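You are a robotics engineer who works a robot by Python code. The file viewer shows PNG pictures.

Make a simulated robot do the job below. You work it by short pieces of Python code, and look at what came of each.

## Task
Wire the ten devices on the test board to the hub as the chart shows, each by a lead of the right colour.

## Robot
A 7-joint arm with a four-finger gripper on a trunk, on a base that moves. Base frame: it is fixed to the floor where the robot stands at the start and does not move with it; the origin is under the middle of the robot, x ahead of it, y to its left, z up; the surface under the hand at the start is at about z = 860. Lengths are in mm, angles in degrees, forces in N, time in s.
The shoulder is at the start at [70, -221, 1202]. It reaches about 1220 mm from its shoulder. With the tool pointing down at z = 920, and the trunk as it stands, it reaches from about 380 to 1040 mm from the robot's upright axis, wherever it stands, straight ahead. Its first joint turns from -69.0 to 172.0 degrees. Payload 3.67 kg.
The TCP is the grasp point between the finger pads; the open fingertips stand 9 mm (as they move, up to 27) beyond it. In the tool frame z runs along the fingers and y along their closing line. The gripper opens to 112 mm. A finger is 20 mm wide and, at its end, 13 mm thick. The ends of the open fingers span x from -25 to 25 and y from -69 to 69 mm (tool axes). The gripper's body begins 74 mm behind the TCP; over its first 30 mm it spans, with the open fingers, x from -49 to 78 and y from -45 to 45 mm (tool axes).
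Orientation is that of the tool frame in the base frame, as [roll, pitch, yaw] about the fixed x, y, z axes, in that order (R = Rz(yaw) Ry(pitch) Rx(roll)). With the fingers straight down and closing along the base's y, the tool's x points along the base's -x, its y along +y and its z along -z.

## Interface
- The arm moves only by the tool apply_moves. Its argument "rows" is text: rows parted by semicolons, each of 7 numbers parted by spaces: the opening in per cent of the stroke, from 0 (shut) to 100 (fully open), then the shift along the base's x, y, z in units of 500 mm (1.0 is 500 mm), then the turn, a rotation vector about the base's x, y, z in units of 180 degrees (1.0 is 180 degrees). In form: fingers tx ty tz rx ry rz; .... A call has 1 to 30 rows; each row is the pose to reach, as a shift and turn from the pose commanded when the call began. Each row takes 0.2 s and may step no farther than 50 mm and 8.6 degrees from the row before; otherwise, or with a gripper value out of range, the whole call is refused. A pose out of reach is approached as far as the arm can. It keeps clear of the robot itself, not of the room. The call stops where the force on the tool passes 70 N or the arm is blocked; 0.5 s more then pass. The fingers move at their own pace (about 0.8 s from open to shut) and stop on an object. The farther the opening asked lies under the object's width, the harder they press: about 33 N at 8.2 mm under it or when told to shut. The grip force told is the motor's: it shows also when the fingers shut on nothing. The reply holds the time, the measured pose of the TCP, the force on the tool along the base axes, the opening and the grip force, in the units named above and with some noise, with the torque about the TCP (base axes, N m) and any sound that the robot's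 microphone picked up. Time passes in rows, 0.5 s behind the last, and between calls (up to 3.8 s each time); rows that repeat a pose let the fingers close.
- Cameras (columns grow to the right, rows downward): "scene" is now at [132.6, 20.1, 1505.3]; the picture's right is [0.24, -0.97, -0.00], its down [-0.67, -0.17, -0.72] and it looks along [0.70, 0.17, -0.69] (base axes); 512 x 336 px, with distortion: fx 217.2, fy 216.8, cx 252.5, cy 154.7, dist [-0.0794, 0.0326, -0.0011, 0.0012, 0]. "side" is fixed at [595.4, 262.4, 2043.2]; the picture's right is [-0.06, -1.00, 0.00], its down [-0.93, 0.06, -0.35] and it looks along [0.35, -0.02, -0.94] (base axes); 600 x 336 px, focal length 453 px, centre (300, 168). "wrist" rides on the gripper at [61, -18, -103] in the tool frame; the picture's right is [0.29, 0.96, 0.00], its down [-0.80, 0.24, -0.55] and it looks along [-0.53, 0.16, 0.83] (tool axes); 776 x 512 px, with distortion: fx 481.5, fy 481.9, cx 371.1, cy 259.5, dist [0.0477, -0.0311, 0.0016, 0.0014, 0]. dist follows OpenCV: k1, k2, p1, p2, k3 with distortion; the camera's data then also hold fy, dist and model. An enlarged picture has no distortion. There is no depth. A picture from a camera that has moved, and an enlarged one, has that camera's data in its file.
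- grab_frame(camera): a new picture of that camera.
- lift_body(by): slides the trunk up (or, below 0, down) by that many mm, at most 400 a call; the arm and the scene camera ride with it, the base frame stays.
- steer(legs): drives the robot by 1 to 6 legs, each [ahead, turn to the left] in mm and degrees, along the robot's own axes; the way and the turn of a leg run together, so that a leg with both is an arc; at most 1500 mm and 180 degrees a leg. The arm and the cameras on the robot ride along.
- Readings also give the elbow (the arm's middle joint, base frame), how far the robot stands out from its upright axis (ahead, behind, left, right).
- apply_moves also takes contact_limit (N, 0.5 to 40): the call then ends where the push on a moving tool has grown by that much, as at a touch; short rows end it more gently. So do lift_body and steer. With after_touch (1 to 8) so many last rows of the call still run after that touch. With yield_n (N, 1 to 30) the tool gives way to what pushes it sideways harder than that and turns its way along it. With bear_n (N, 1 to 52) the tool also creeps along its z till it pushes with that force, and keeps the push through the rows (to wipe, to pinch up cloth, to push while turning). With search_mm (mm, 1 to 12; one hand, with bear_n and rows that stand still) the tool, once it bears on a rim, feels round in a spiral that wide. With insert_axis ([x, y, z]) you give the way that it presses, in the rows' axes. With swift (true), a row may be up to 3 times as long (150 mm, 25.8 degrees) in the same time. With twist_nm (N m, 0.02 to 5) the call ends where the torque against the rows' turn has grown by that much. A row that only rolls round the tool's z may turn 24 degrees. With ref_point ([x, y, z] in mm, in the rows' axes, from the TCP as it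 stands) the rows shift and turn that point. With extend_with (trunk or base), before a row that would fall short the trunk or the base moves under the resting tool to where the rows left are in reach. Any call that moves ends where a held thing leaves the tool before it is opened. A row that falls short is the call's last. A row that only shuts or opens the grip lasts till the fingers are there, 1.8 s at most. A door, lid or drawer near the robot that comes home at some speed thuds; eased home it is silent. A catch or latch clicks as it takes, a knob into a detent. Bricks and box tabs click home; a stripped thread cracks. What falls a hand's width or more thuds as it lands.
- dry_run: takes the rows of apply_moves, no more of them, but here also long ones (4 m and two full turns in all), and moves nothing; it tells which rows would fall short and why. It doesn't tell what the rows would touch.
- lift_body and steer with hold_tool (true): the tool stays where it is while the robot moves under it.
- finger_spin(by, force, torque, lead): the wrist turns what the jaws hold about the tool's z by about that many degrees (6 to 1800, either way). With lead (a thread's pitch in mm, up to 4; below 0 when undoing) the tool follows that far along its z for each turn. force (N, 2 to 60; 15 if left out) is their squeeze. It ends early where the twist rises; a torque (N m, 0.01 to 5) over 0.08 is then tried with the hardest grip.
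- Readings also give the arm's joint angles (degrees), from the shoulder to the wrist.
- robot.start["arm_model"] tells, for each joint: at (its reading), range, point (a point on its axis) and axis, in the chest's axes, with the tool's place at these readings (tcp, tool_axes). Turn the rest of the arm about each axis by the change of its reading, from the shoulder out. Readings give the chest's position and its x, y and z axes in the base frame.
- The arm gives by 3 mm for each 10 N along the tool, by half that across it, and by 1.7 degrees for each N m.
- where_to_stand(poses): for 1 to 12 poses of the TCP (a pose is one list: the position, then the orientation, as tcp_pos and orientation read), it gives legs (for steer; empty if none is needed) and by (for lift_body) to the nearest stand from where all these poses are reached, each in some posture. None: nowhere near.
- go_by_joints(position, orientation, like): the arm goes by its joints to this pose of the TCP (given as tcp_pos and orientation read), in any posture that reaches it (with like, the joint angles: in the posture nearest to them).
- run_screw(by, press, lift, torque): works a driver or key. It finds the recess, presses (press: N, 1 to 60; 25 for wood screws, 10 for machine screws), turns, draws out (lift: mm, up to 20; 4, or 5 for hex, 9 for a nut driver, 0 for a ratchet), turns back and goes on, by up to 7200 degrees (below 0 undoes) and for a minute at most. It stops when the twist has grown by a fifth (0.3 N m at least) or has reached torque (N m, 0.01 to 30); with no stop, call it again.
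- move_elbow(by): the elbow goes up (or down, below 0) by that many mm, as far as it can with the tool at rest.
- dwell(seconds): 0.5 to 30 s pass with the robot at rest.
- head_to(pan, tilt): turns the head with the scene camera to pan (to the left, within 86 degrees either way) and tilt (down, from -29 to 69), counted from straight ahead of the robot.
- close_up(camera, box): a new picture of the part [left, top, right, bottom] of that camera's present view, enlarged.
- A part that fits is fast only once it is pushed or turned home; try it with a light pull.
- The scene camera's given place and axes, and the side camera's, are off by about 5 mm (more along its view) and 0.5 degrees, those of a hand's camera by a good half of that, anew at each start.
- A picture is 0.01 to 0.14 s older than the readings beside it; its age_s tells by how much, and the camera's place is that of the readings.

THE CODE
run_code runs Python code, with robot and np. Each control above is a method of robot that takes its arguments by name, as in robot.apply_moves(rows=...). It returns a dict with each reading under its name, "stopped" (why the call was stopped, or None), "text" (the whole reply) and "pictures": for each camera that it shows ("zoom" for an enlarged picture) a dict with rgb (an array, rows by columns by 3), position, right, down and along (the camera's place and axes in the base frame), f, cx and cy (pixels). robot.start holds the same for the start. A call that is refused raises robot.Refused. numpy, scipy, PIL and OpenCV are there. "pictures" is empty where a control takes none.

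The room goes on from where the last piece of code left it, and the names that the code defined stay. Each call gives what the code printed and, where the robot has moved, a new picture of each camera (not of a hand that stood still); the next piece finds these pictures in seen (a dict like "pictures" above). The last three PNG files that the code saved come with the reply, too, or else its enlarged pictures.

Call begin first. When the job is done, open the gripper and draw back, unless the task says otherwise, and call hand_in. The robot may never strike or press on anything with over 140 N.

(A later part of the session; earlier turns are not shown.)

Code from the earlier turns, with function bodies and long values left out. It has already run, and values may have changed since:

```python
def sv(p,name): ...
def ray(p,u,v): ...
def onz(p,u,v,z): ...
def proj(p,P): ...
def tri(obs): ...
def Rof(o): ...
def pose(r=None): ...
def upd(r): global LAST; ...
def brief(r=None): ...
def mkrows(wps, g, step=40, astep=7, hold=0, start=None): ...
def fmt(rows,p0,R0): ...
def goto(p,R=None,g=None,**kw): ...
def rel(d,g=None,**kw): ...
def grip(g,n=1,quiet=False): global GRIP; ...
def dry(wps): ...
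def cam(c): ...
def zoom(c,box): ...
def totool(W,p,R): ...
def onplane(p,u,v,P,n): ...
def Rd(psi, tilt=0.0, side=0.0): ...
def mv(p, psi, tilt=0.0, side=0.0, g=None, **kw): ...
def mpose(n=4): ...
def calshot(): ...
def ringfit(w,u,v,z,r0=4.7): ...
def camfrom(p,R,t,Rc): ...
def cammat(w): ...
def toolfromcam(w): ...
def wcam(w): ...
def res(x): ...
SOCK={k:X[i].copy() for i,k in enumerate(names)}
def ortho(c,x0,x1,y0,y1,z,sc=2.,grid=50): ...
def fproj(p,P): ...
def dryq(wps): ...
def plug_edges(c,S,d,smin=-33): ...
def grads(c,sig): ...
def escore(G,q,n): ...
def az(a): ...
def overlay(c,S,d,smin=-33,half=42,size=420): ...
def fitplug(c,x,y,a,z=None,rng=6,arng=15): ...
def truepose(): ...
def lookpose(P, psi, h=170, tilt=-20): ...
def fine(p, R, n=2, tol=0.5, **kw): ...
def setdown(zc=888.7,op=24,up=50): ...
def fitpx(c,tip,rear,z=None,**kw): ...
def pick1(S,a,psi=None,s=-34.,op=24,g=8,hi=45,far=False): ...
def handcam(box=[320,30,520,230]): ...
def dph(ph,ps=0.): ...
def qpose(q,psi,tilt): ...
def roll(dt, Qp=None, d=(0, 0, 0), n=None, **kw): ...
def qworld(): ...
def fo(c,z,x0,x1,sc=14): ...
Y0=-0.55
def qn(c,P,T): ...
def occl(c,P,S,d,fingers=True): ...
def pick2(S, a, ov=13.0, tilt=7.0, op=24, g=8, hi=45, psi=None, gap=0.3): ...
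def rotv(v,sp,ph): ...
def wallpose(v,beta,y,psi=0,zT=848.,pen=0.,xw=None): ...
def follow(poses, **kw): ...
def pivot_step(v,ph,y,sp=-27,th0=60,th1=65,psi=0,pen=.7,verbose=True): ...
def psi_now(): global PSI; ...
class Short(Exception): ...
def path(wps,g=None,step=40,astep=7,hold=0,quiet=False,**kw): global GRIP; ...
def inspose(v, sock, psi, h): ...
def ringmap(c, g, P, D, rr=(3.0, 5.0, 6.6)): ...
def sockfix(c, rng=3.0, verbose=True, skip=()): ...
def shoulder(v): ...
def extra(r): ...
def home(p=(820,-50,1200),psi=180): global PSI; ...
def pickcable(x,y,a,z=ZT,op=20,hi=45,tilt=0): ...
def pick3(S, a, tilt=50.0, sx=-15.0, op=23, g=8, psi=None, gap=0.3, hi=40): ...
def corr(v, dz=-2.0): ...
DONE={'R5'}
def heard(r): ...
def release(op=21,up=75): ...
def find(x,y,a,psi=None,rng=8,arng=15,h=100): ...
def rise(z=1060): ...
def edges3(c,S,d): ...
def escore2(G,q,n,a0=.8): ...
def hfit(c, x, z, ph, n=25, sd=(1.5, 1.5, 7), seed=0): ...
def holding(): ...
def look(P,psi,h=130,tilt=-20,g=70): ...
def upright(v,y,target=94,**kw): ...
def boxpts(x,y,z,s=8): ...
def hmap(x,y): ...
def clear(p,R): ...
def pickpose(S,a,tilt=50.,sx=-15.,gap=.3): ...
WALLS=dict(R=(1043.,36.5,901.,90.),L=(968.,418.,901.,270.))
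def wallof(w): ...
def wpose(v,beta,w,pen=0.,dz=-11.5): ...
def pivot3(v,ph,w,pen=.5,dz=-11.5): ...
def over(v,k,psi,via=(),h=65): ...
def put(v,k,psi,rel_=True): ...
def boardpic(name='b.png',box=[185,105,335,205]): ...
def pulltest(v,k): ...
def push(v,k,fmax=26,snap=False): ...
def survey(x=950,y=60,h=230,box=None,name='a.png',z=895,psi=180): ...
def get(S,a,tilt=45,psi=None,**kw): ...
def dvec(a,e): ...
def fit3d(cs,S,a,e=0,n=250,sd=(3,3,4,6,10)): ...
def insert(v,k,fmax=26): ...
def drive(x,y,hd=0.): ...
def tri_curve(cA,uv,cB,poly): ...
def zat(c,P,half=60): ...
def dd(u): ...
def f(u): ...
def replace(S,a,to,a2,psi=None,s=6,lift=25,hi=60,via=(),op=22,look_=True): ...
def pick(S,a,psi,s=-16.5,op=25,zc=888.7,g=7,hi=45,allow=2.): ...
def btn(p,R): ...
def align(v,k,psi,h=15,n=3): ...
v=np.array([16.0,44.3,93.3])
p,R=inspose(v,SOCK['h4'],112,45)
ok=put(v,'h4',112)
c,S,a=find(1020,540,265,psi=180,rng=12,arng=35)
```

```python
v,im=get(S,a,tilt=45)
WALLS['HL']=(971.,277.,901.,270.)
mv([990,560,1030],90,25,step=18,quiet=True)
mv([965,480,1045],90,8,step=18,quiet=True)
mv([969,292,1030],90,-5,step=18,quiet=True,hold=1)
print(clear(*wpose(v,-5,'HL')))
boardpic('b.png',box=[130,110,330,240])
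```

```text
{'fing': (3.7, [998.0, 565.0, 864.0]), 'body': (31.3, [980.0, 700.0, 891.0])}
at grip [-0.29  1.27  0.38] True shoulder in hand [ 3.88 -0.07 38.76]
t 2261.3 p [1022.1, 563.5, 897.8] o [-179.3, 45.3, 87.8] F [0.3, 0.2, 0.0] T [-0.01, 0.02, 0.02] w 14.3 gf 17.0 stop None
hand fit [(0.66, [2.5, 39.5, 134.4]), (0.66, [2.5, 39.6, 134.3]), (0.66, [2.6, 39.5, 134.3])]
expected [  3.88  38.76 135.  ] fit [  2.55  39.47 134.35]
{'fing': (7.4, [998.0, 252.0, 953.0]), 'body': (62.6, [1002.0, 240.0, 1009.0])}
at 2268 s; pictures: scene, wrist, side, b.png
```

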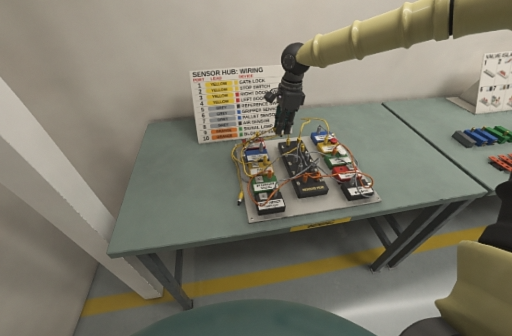

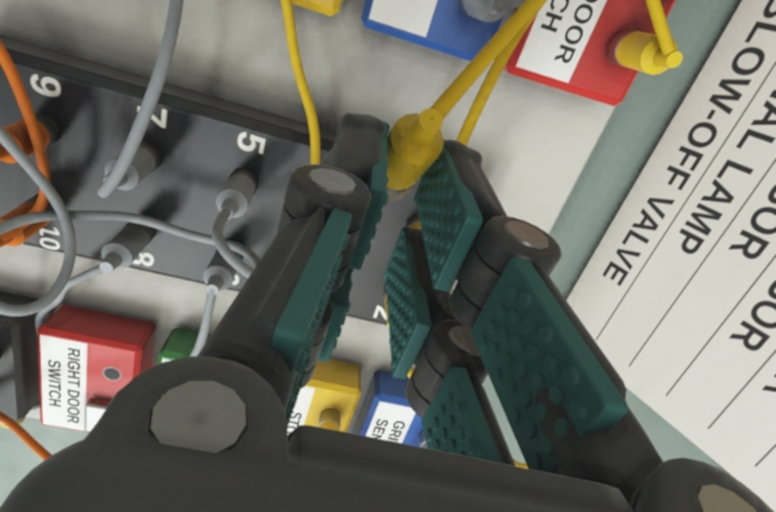

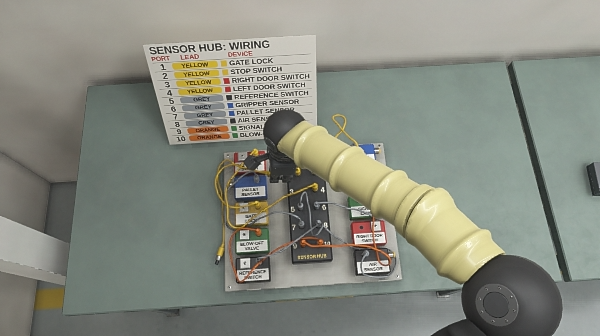

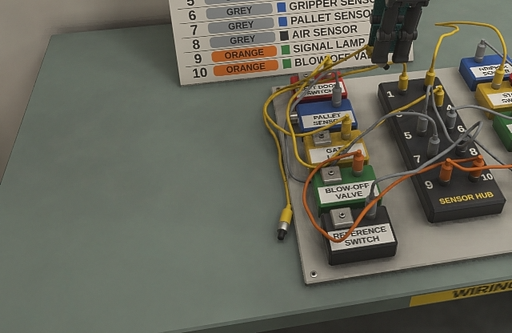

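```python
WALLS['HL']=(970.,277.,901.,270.)
v,im=upright(v,'HL',target=96); sv(im,'a.png'); print(v)
for ps in (180,235,250,270,300):
    p,R=inspose(v,SOCK['h3'],ps,0); print(ps,clear(p,R))
boardpic('b.png',box=[190,110,330,230])
```

```text
F [-0.4, 1.9, -0.2] 14.8 5.6
hand fit [(0.61, [16.6, 45.8, 92.3]), (0.61, [16.6, 45.8, 92.2]), (0.61, [16.6, 45.8, 92.2])]
wanted [14.17 44.94 96.  ] got [16.58 45.78 92.26]
hand fit [(0.54, [16.5, 46.1, 92.2]), (0.54, [16.5, 46.1, 92.2]), (0.54, [16.4, 46.1, 92.3])]
[16.46 46.11 92.23]
180 {'fing': (-22.4, [1000.0, 242.0, 924.0]), 'body': (75.2, [1013.0, 204.0, 1021.0])}
235 {'fing': (20.1, [1003.0, 254.0, 966.0]), 'body': (76.1, [1013.0, 249.0, 1022.0])}
250 {'fing': (22.6, [995.0, 280.0, 924.0]), 'body': (76.4, [1008.0, 256.0, 1022.0])}
270 {'fing': (23.0, [982.0, 282.0, 924.0]), 'body': (77.3, [1002.0, 250.0, 1023.0])}
300 {'fing': (20.1, [913.0, 257.0, 966.0]), 'body': (76.1, [909.0, 257.0, 1022.0])}
at 2280 s; pictures: scene, wrist, side, a.png, b.png
```

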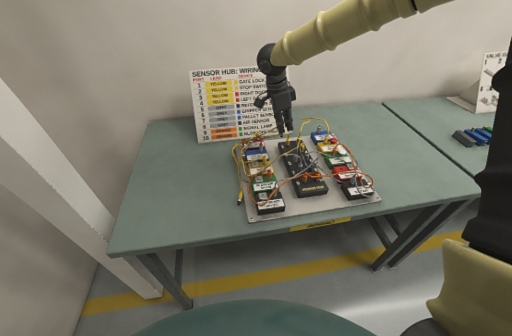

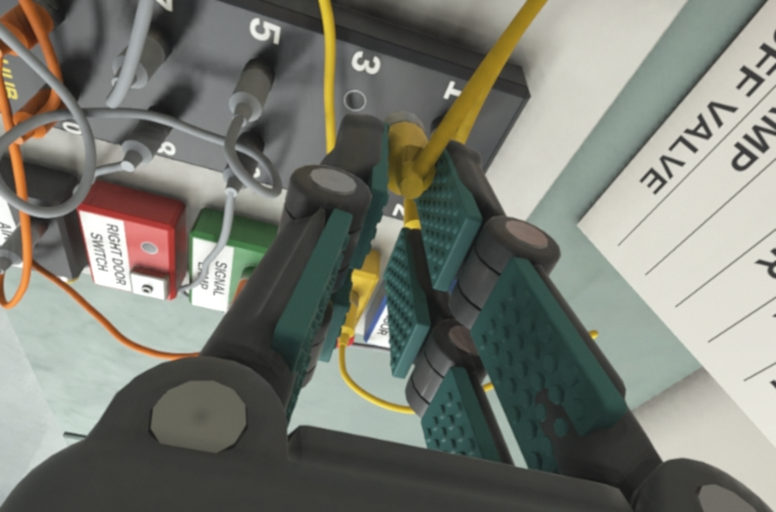

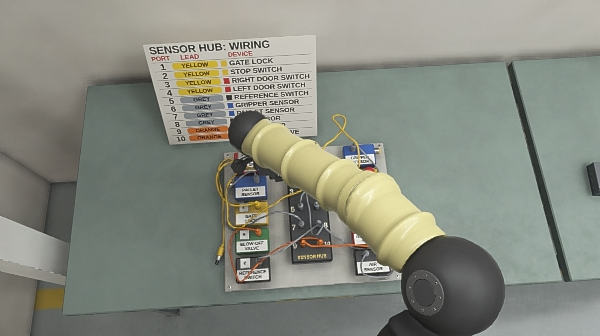

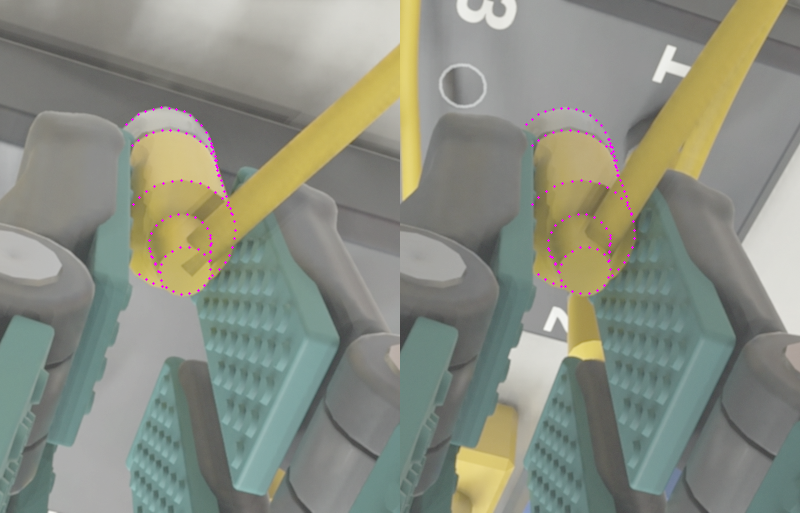

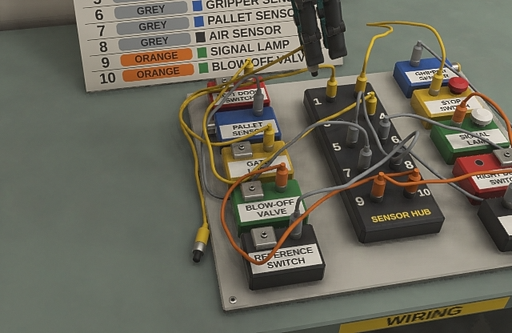

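```python
mv([975,330,1050],130,0,step=15,quiet=True)
mv([975,330,1050],190,0,step=15,quiet=True)
mv([972,300,1045],248,0,step=15,quiet=True)
v,im=over(v,'h3',248,h=60); print(v)
boardpic('b.png',box=[190,110,340,230])
```

```text
clear {'fing': (22.6, [997.0, 278.0, 924.0]), 'body': (76.4, [1008.0, 255.0, 1022.0])}
hand fit [(0.59, [16.7, 45.8, 92.1]), (0.59, [16.7, 45.8, 92.1]), (0.59, [16.7, 45.8, 92.1])]
[16.65 45.82 92.14]
at 2288 s; pictures: scene, wrist, side, b.png
```

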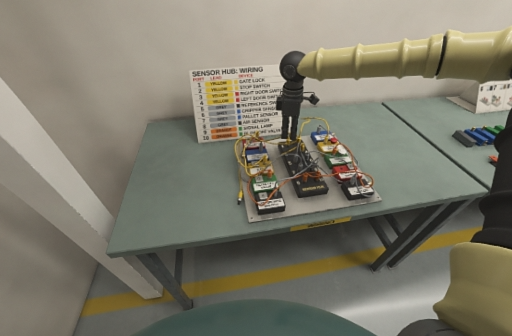

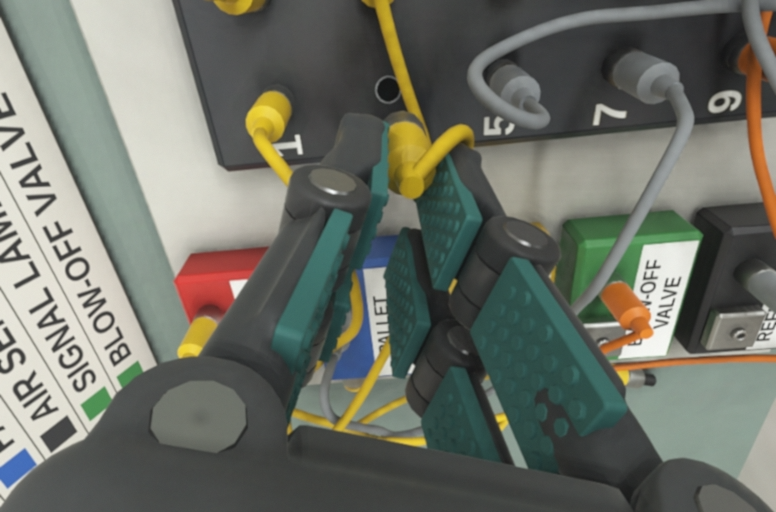

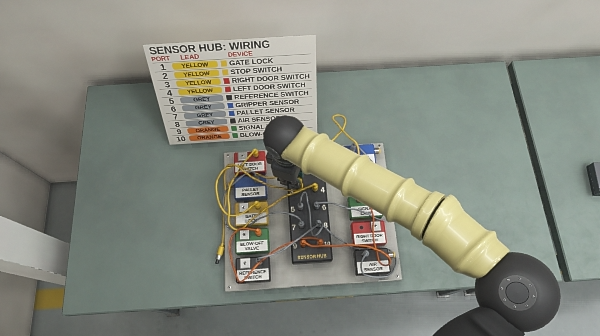

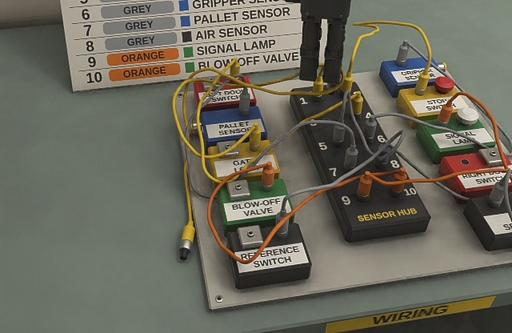

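```python
def put_side(v,k,psi,off):
    vc=corr(v,-1.3); e0=sockfix(wcam(cam('wrist')),verbose=True,skip=set(DONE)); print('hover fix',e0)
    if e0 is None: e0=np.zeros(3)
    p,R=inspose(vc,SOCK[k],psi,16)
    goto(p+off+[0,0,25],R,step=8,quiet=True); r=goto(p+off,R,step=4,quiet=True,hold=1,contact_limit=5)
    if r['stopped']: print('touched'); return None
    goto(p,R,step=3,quiet=True,hold=1)
    for i in range(4):
        pt,Rt=toolfromcam(cam('wrist')); Sv=np.array([vc[0],Y0,vc[1]])+10*dph(vc[2]); d=(p+R@Sv)-(pt+e0+Rt@Sv)
        if np.hypot(*d[:2])<.45 or i==3: break
        rel(d*[.9,.9,.6],quiet=True,hold=1)
    print('align err',-d); return vc
vc=put_side(v,'h3',248,np.array([6.,0,0]))
z1=zoom('wrist',[300,20,520,220]); sv(z1 if isinstance(z1,np.ndarray) else z1['rgb'],'a.png')
boardpic('b.png',box=[260,115,330,175])
```

```text
{'h3': ([-0.3, -1.5], 32)}
hover fix [-0.3 -1.5  0. ]
align err [-0.59 -0.53  1.76]
at 2294 s; pictures: scene, wrist, side, a.png, b.png
```

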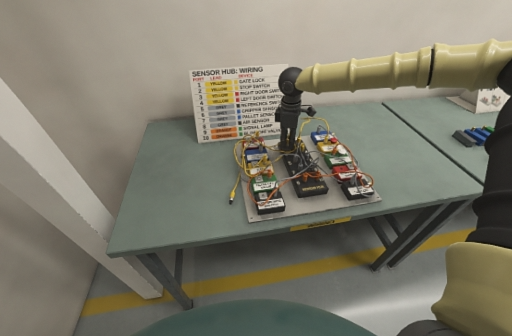

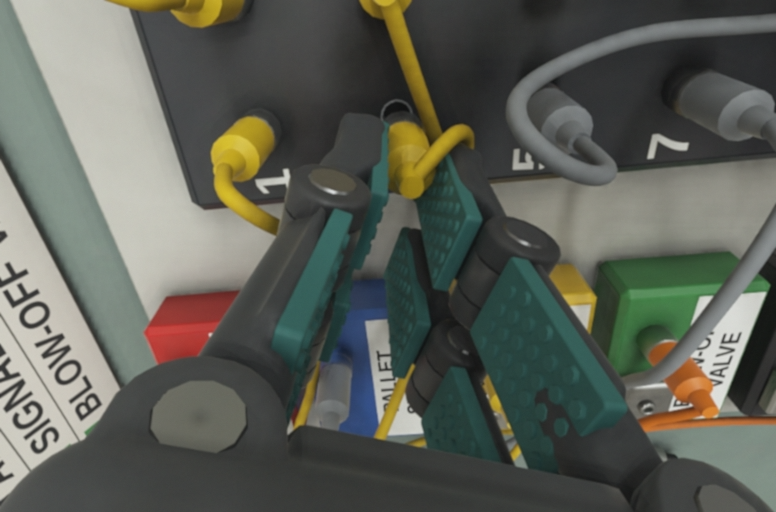

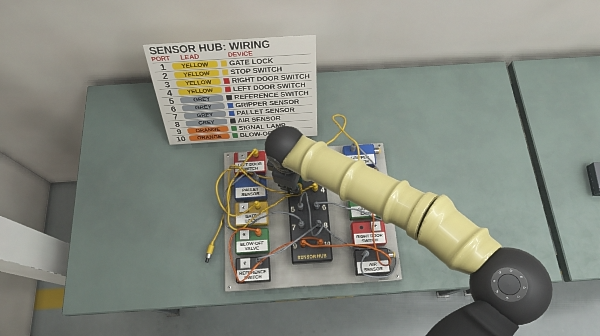

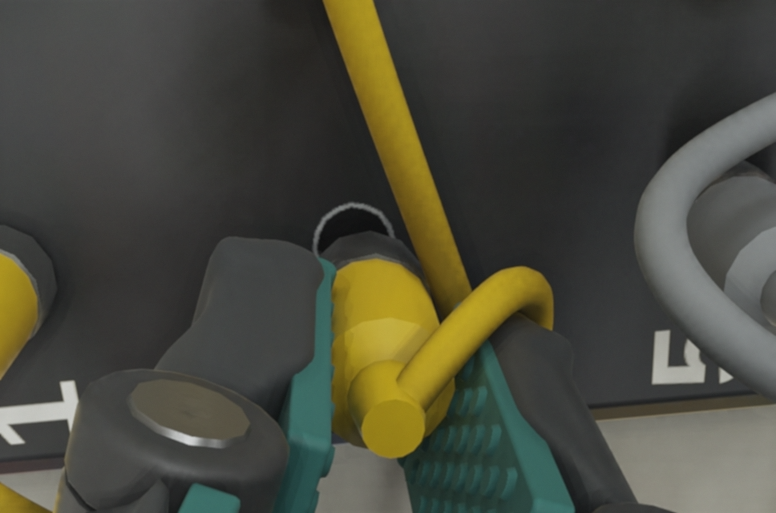

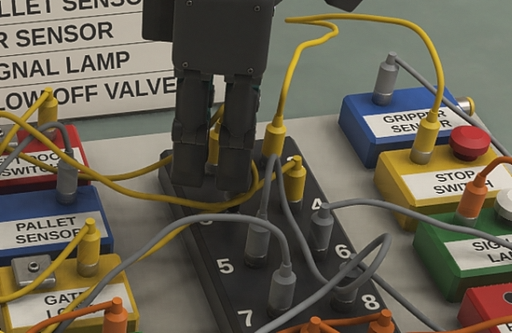

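```python
ok=insert(vc,'h3'); print(ok)
if ok:
    release(); rise(1130)
    c=survey(900,400,h=260,box=(700,1120,170,640),z=880,name='a.png'); boardpic('b.png',box=[190,110,340,230])
```

```text
t 2296.1 p [964.5, 267.9, 951.1] psi 248 F [1.1, -1.4, -1.7] w 14.3 gf 33.4 stopped in row 10: the force on the tool changed by as much as was ask []
first stop [-0.19  1.2   7.35] [1.1, -1.4, -1.7] []
push [-2.1, 5.4, 4.8, 7.1, 8.7, 11.1, 12.5, 9.1, (9.5, 'heard: snap'), 12.8, 15.7] [0.4, -2.6, 15.7] [-0.06  1.28 -0.31]
pull [4.8, 3.2, 1.0, -1.6, -3.7] [ 0.93  1.25 -0.79]
True
at 2315 s; pictures: scene, wrist, side, a.png, b.png
```

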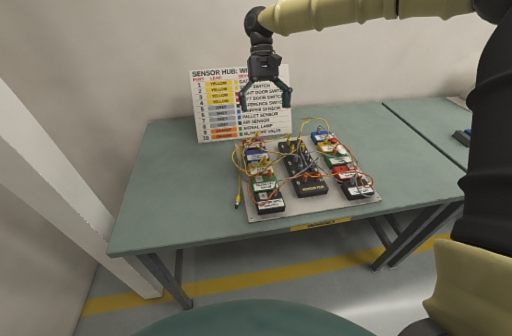

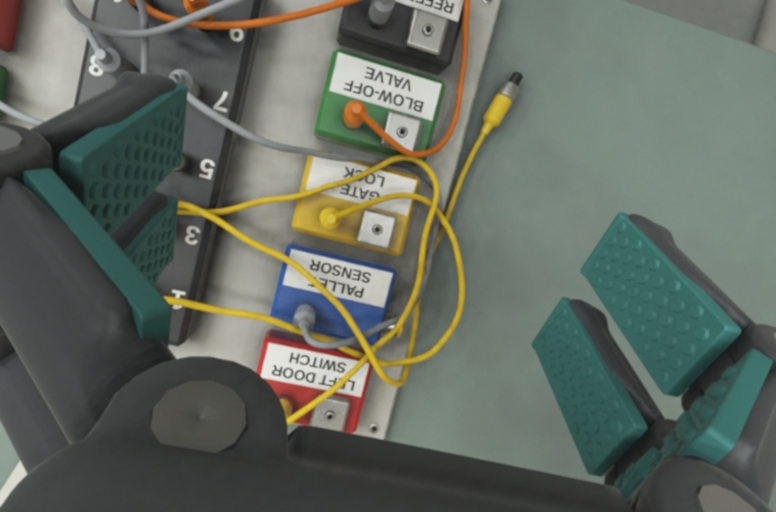

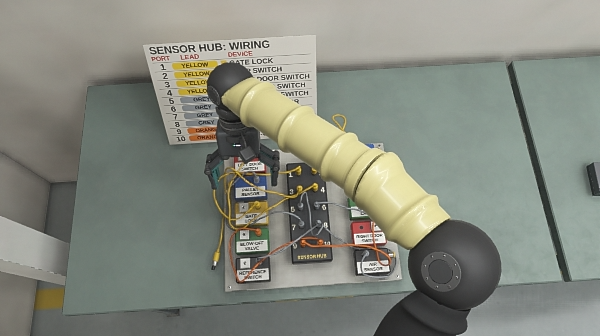

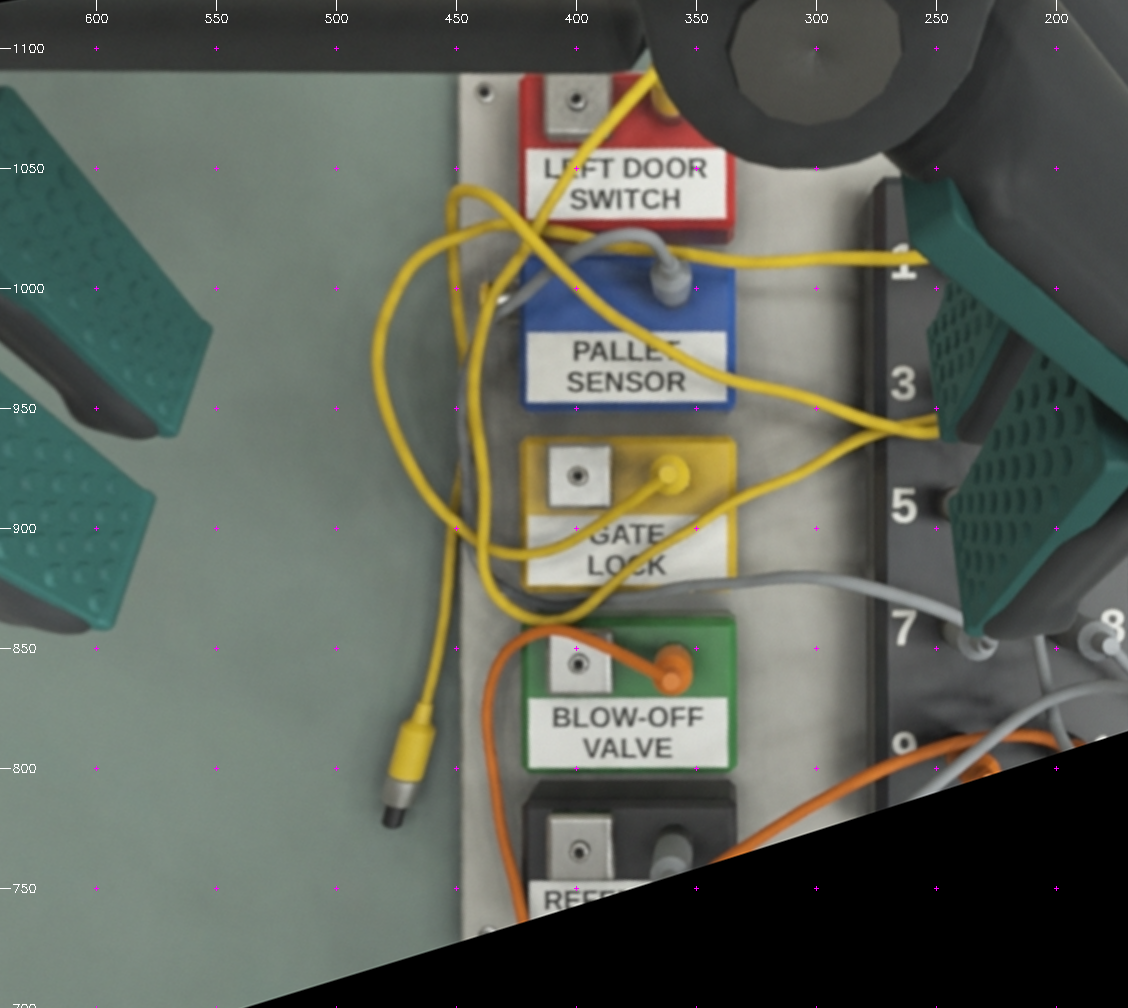

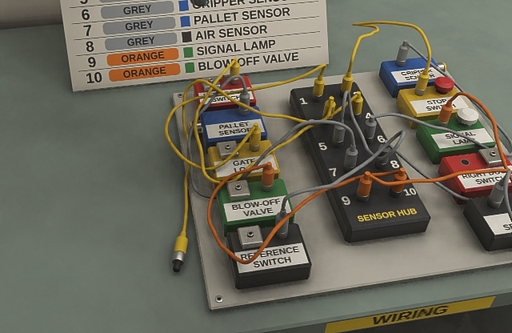

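```python
print(DONE)
c,S,a=find(784,477,166,psi=180,rng=9,arng=15)
S0=S+2.0*az(a-90)
print(S0, clear(np.r_[(S0+12*az(a))[:2],888.7],Rd(a)))
sv(ortho(c,730,880,400,560,866,4,grid=25),'a.png')
```

```text
{'R5', 'h7', 'h4', 'L1', 'L5', 'L4', 'h2', 'h1', 'h8', 'R3', 'R2', 'L2', 'h3', 'L3', 'R1', 'h6', 'h10', 'h9', 'h5'}
plug [781.42 478.94 867.2 ] 164.6 2.3
[781.95 480.86 867.2 ] {'fing': (6.7, [788.0, 453.0, 867.0]), 'body': (98.7, [806.0, 428.0, 965.0])}
at 2317 s; pictures: scene, wrist, side, a.png
```

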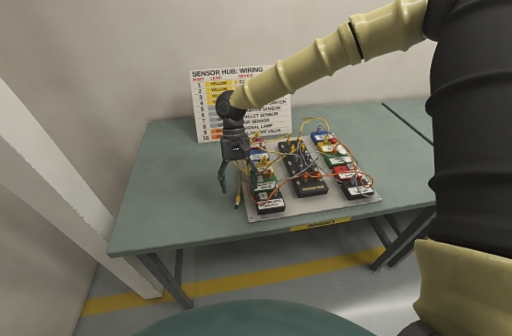

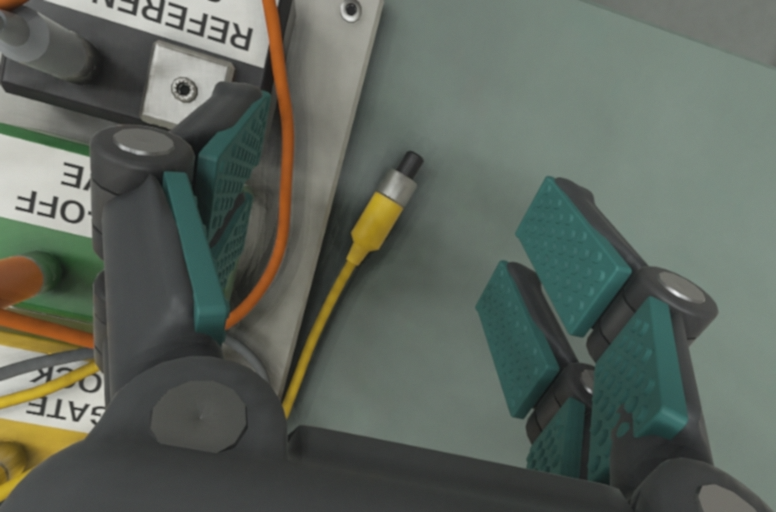

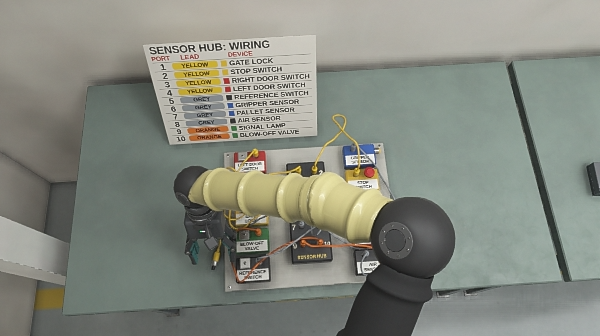

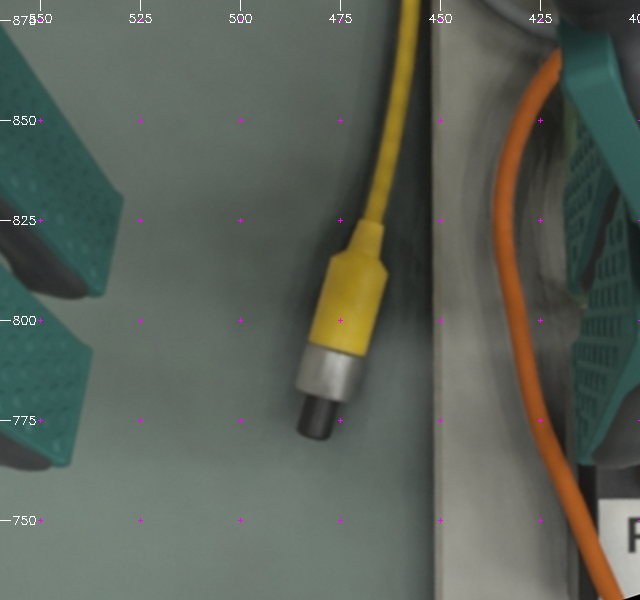

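```python
replace(S0,a,(850,668),122,s=12,lift=10,op=19,hi=75,via=[(780,540,899,155),(810,620,899,138)],look_=False)
c=survey(900,540,h=230,box=(740,1110,340,740),z=866,name='a.png'); boardpic('b.png',box=[170,110,320,230])
```

```text
t 2324.7 p [772.4, 481.9, 888.8] o [179.7, 0.2, 164.4] F [-0.3, 0.1, 0.0] T [0.0, 0.01, 0.01] w 15.0 gf 19.8 stop None
at 2337 s; pictures: scene, wrist, side, a.png, b.png
```

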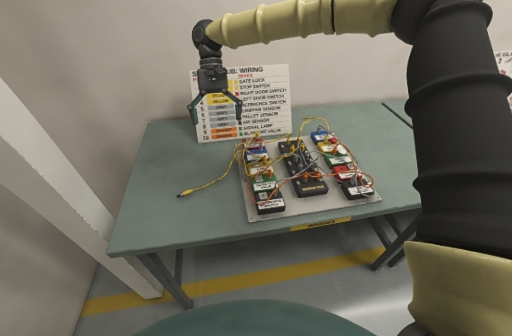

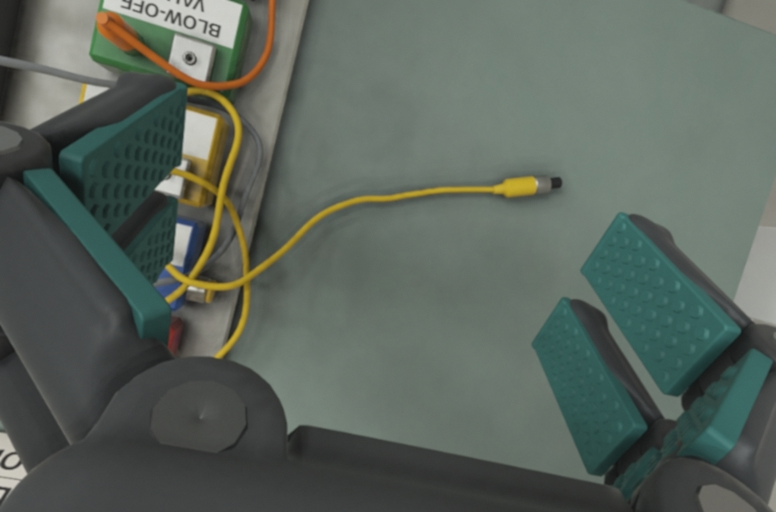

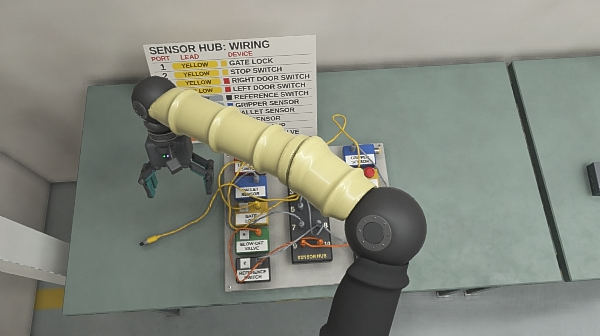

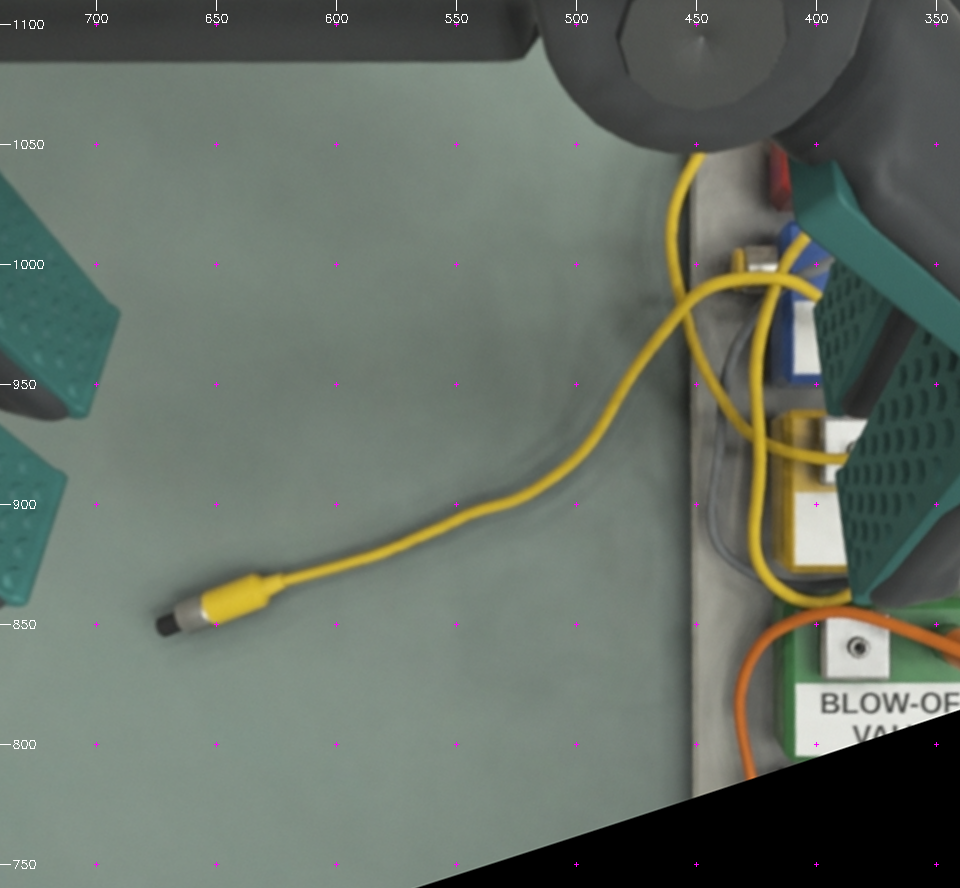

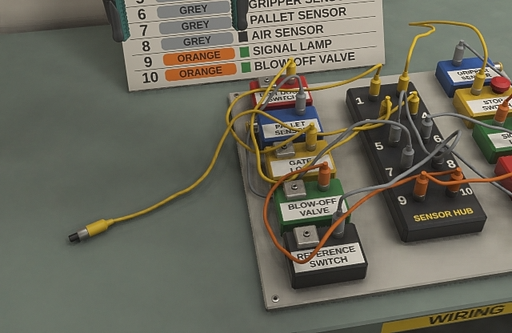

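```python
c,S,a=find(852,666,111,psi=180,rng=9,arng=15)
v,im=get(S,a,tilt=45)
mv([850,560,1040],275,25,step=18,quiet=True)
mv([800,470,1130],220,0,step=18,quiet=True)
sp=-(v[1]-25.5)/np.sin(np.radians(v[2]))
for y in (490,520,545,20):
    p1,R1=wpose(v,-5,y); p2,R2=wpose(rotv(v,sp,94),16,y); print(y)
    r=dry([(np.array([690,y,1040.]),Rd(180)),(p1,R1),(p2,R2),(p2+[-6,0,90],R2)])
boardpic('b.png',box=[190,90,360,230])
```

```text
plug [852.37 662.21 867.2 ] 111.3 2.28
{'fing': (3.7, [884.0, 647.0, 864.0]), 'body': (31.3, [956.0, 532.0, 891.0])}
at grip [ 1.08 -0.34  2.33] True shoulder in hand [ 5.44  0.26 39.78]
t 2351.6 p [863.5, 641.4, 897.2] o [179.8, 44.9, -69.0] F [0.3, 0.4, -0.3] T [0.01, -0.01, -0.02] w 14.5 gf 18.9 stop None
hand fit [(0.62, [2.2, 39.5, 135.7]), (0.62, [2.2, 39.5, 135.7]), (0.62, [2.2, 39.4, 135.7])]
expected [  5.44  39.78 135.  ] fit [  2.23  39.46 135.72]
490
would fall short: row 3, 4 (row 3: joint 4 at its end (1 is at the shoulder); short by 2.0 mm and 3.0 degrees; the last pose is in reach with the trunk moved by -100.0 mm; with extend_with the robot looks for a place from which the rows are in reach)
520
every row is in reach
545
every row is in reach
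20
every row is in reach
at 2357 s; pictures: scene, wrist, side, b.png
```

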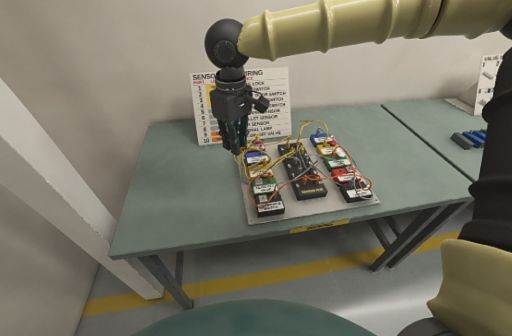

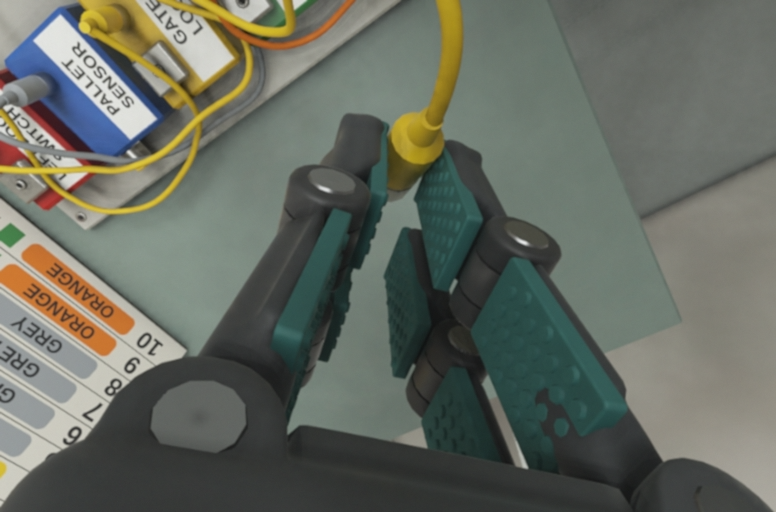

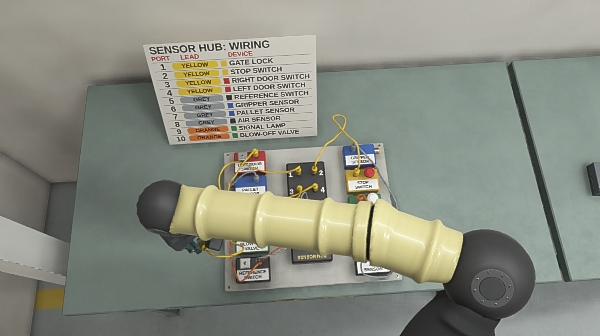

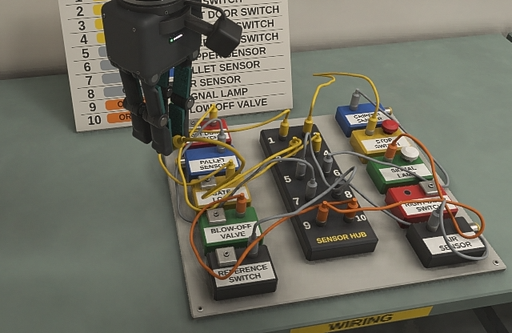

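```python
mv([850,340,1150],190,0,step=18,quiet=True)
r=upd(robot.steer(legs=[[-110,0]])); psi_now(); print(r['robot x, y, heading'],r['stopped'],r['tcp_pos'],r['gripper_width'])
y=255
p1,R1=wpose(v,-5,y); p2,R2=wpose(rotv(v,sp,94),16,y); print(clear(p1,R1))
r=dry([(np.array([685,y,1040.]),Rd(180)),(p1,R1),(p2,R2),(p2+[-6,0,90],R2),(np.array([760,170,1100.]),Rd(220)),inspose(np.array([16,45,93.]),SOCK['R4'],270,0)])
if 'every row is in reach' in r['text']:
    mv([682,y,1030],180,-5,step=18,quiet=True)
boardpic('b.png',box=[200,90,360,220])
```

```text
[123.2, 517.7, 0.6] None [735.4, 336.6, 1147.5] 14.5
{'fing': (10.6, [707.0, 231.0, 871.0]), 'body': (100.1, [739.0, 211.0, 966.0])}
every row is in reach
at 2363 s; pictures: scene, wrist, side, b.png
```

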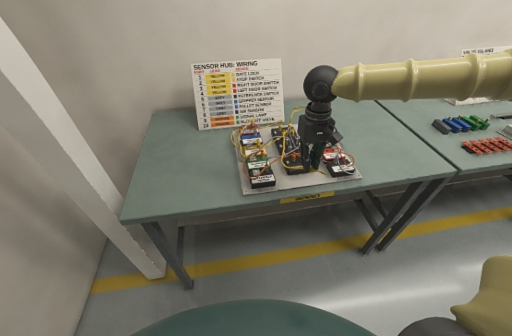

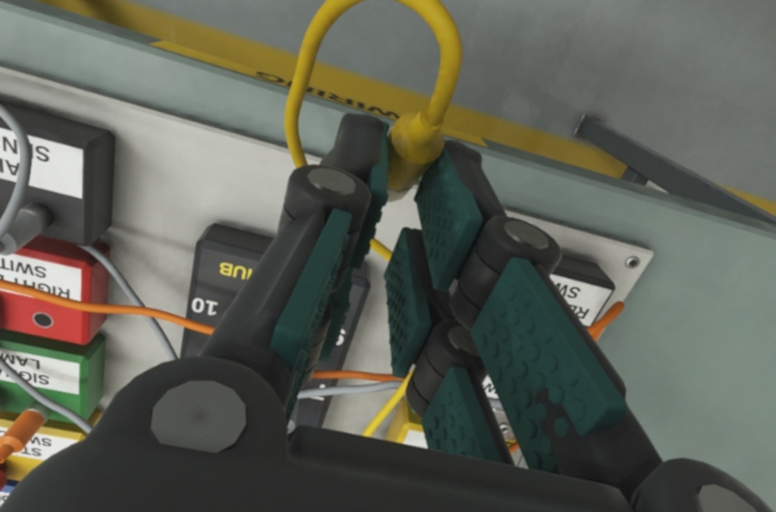

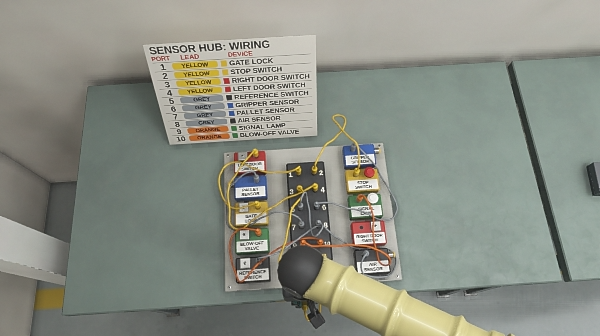

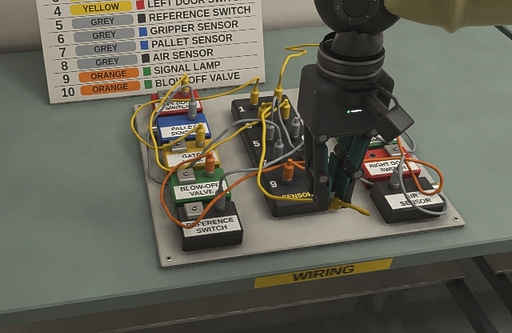

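```python
v,im=upright(v,y,target=96); sv(im,'a.png'); print(v)
mv([700,240,1090],180,0,step=18,quiet=True)
v,im=over(v,'R4',250,via=[(790,150,1110,215)],h=85); print(v)
boardpic('b.png',box=[230,90,380,200])
```

```text
F [-0.1, 0.3, -0.4] 14.5 4.9
hand fit [(0.54, [15.7, 45.7, 94.4]), (0.54, [15.7, 45.7, 94.4]), (0.54, [15.7, 45.7, 94.4])]
wanted [14.46 45.39 96.  ] got [15.7  45.68 94.4 ]
hand fit [(0.54, [15.5, 45.8, 94.3]), (0.54, [15.5, 45.8, 94.3]), (0.54, [15.5, 45.8, 94.3])]
[15.51 45.81 94.33]
clear {'fing': (21.5, [885.0, 118.0, 922.0]), 'body': (113.1, [863.0, 65.0, 1025.0])}
hand fit [(0.6, [15.6, 46.4, 93.9]), (0.6, [15.6, 46.4, 93.9]), (0.6, [15.6, 46.3, 93.9])]
[15.6  46.44 93.89]
at 2381 s; pictures: scene, wrist, side, a.png, b.png
```

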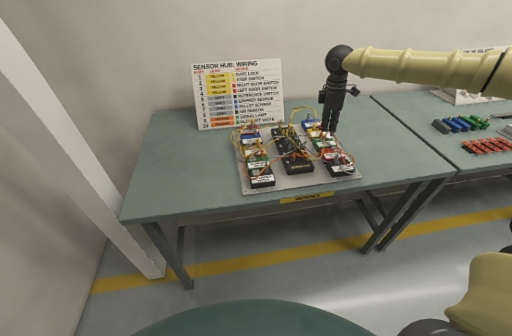

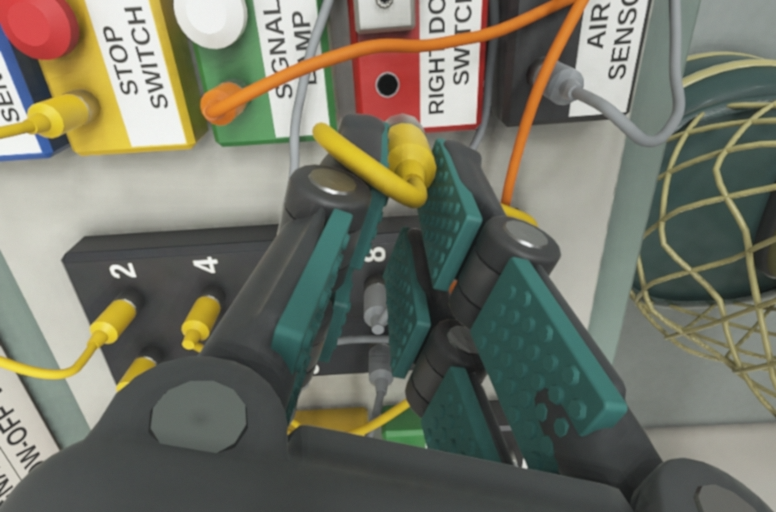

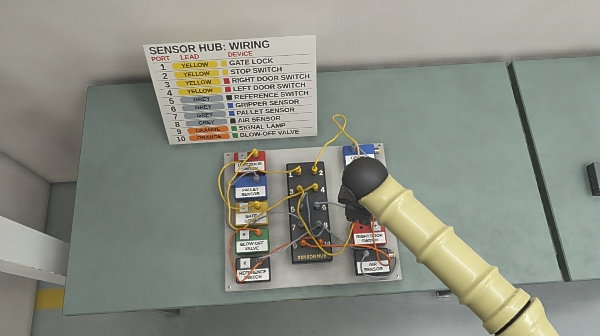

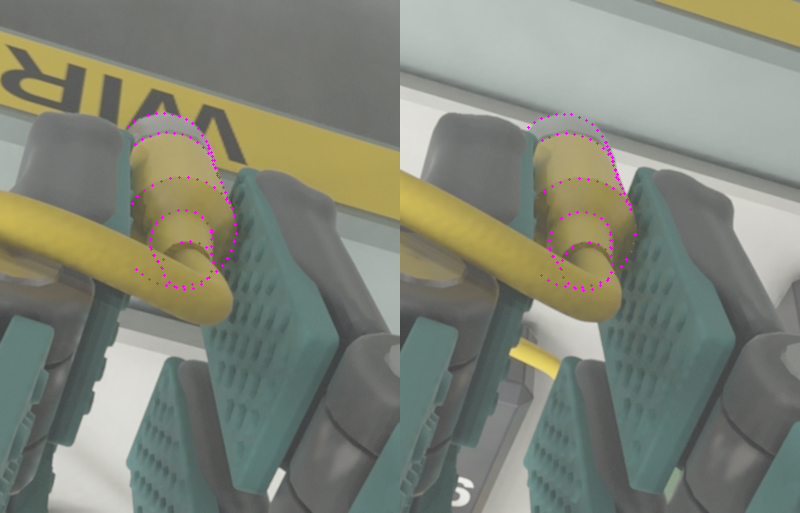

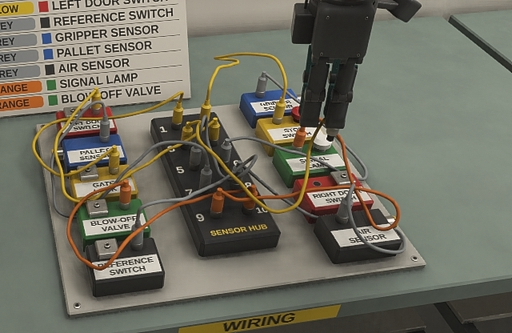

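```python
p,R=inspose(v,SOCK['R4'],262,65); mv(p,262,90-v[2],step=15,quiet=True,hold=1)
ok=put(v,'R4',262)
if ok:
    boardpic('b.png',box=[260,110,370,190])
```

```text
{'R4': ([-0.4, -0.4], 45)}
hover fix [-0.45 -0.45  0.  ]
{}
align err [-1.21 -0.34  0.4 ] tilt err [-0.12 -0.04 -0.14]
t 2387.0 p [853.2, 115.0, 952.5] psi 262 F [2.5, -1.0, 0.0] w 14.2 gf 32.4 stopped in row 9: the force on the tool changed by as much as was aske []
first stop [-0.68 -0.23  8.63] [2.5, -1.0, 0.0] []
search ['the tool went since the first touch: [2.1, -3.7, -3.3]', 'stopped in row 5: it sank and bears again, or is held from two sides; the commanded pose is now the measured one'] [-3.0, 1.7, 2.1] [-0.15 -2.34  2.33]
push [6.8, 7.4, 9.7, 12.6, 14.3, 14.9, (16.0, 'heard: snap')] [-4.4, 0.7, 16.0] [ 0.29 -2.86 -0.98]
pull [5.2, 3.3, 0.4, -0.8, -2.5] [ 0.25 -4.68 -1.17]
R4 seated
at 2407 s; pictures: scene, wrist, side, b.png
```

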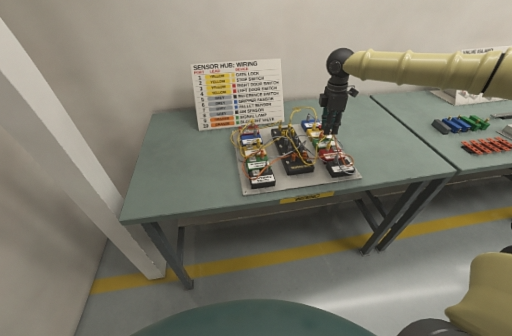

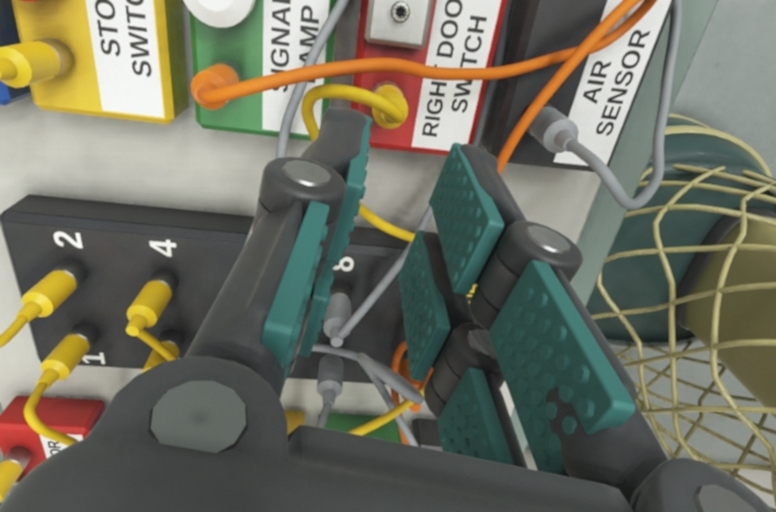

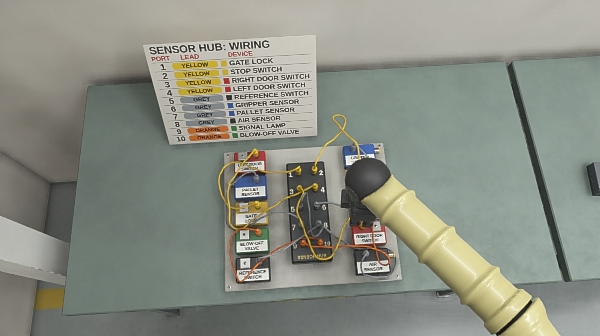

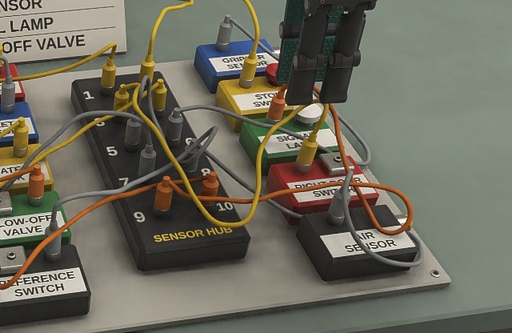

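```python
rise(1150)
c=look([860,95,915],180,h=150,tilt=15,g=100)
def zat2(c,P,half=38):
    return zat(c,np.array(P,float),half)
z1=zoom('side',[135,25,325,150]); sv(z1 if isinstance(z1,np.ndarray) else z1['rgb'],'b.png')
print(pose()[0],clear(*pose()))
```

```text
[ 727.7   65.3 1088.8] {'fing': (167.1, [736.0, 90.0, 1068.0]), 'body': (268.0, [733.0, 110.0, 1169.0])}
at 2412 s; pictures: scene, wrist, side, b.png
```

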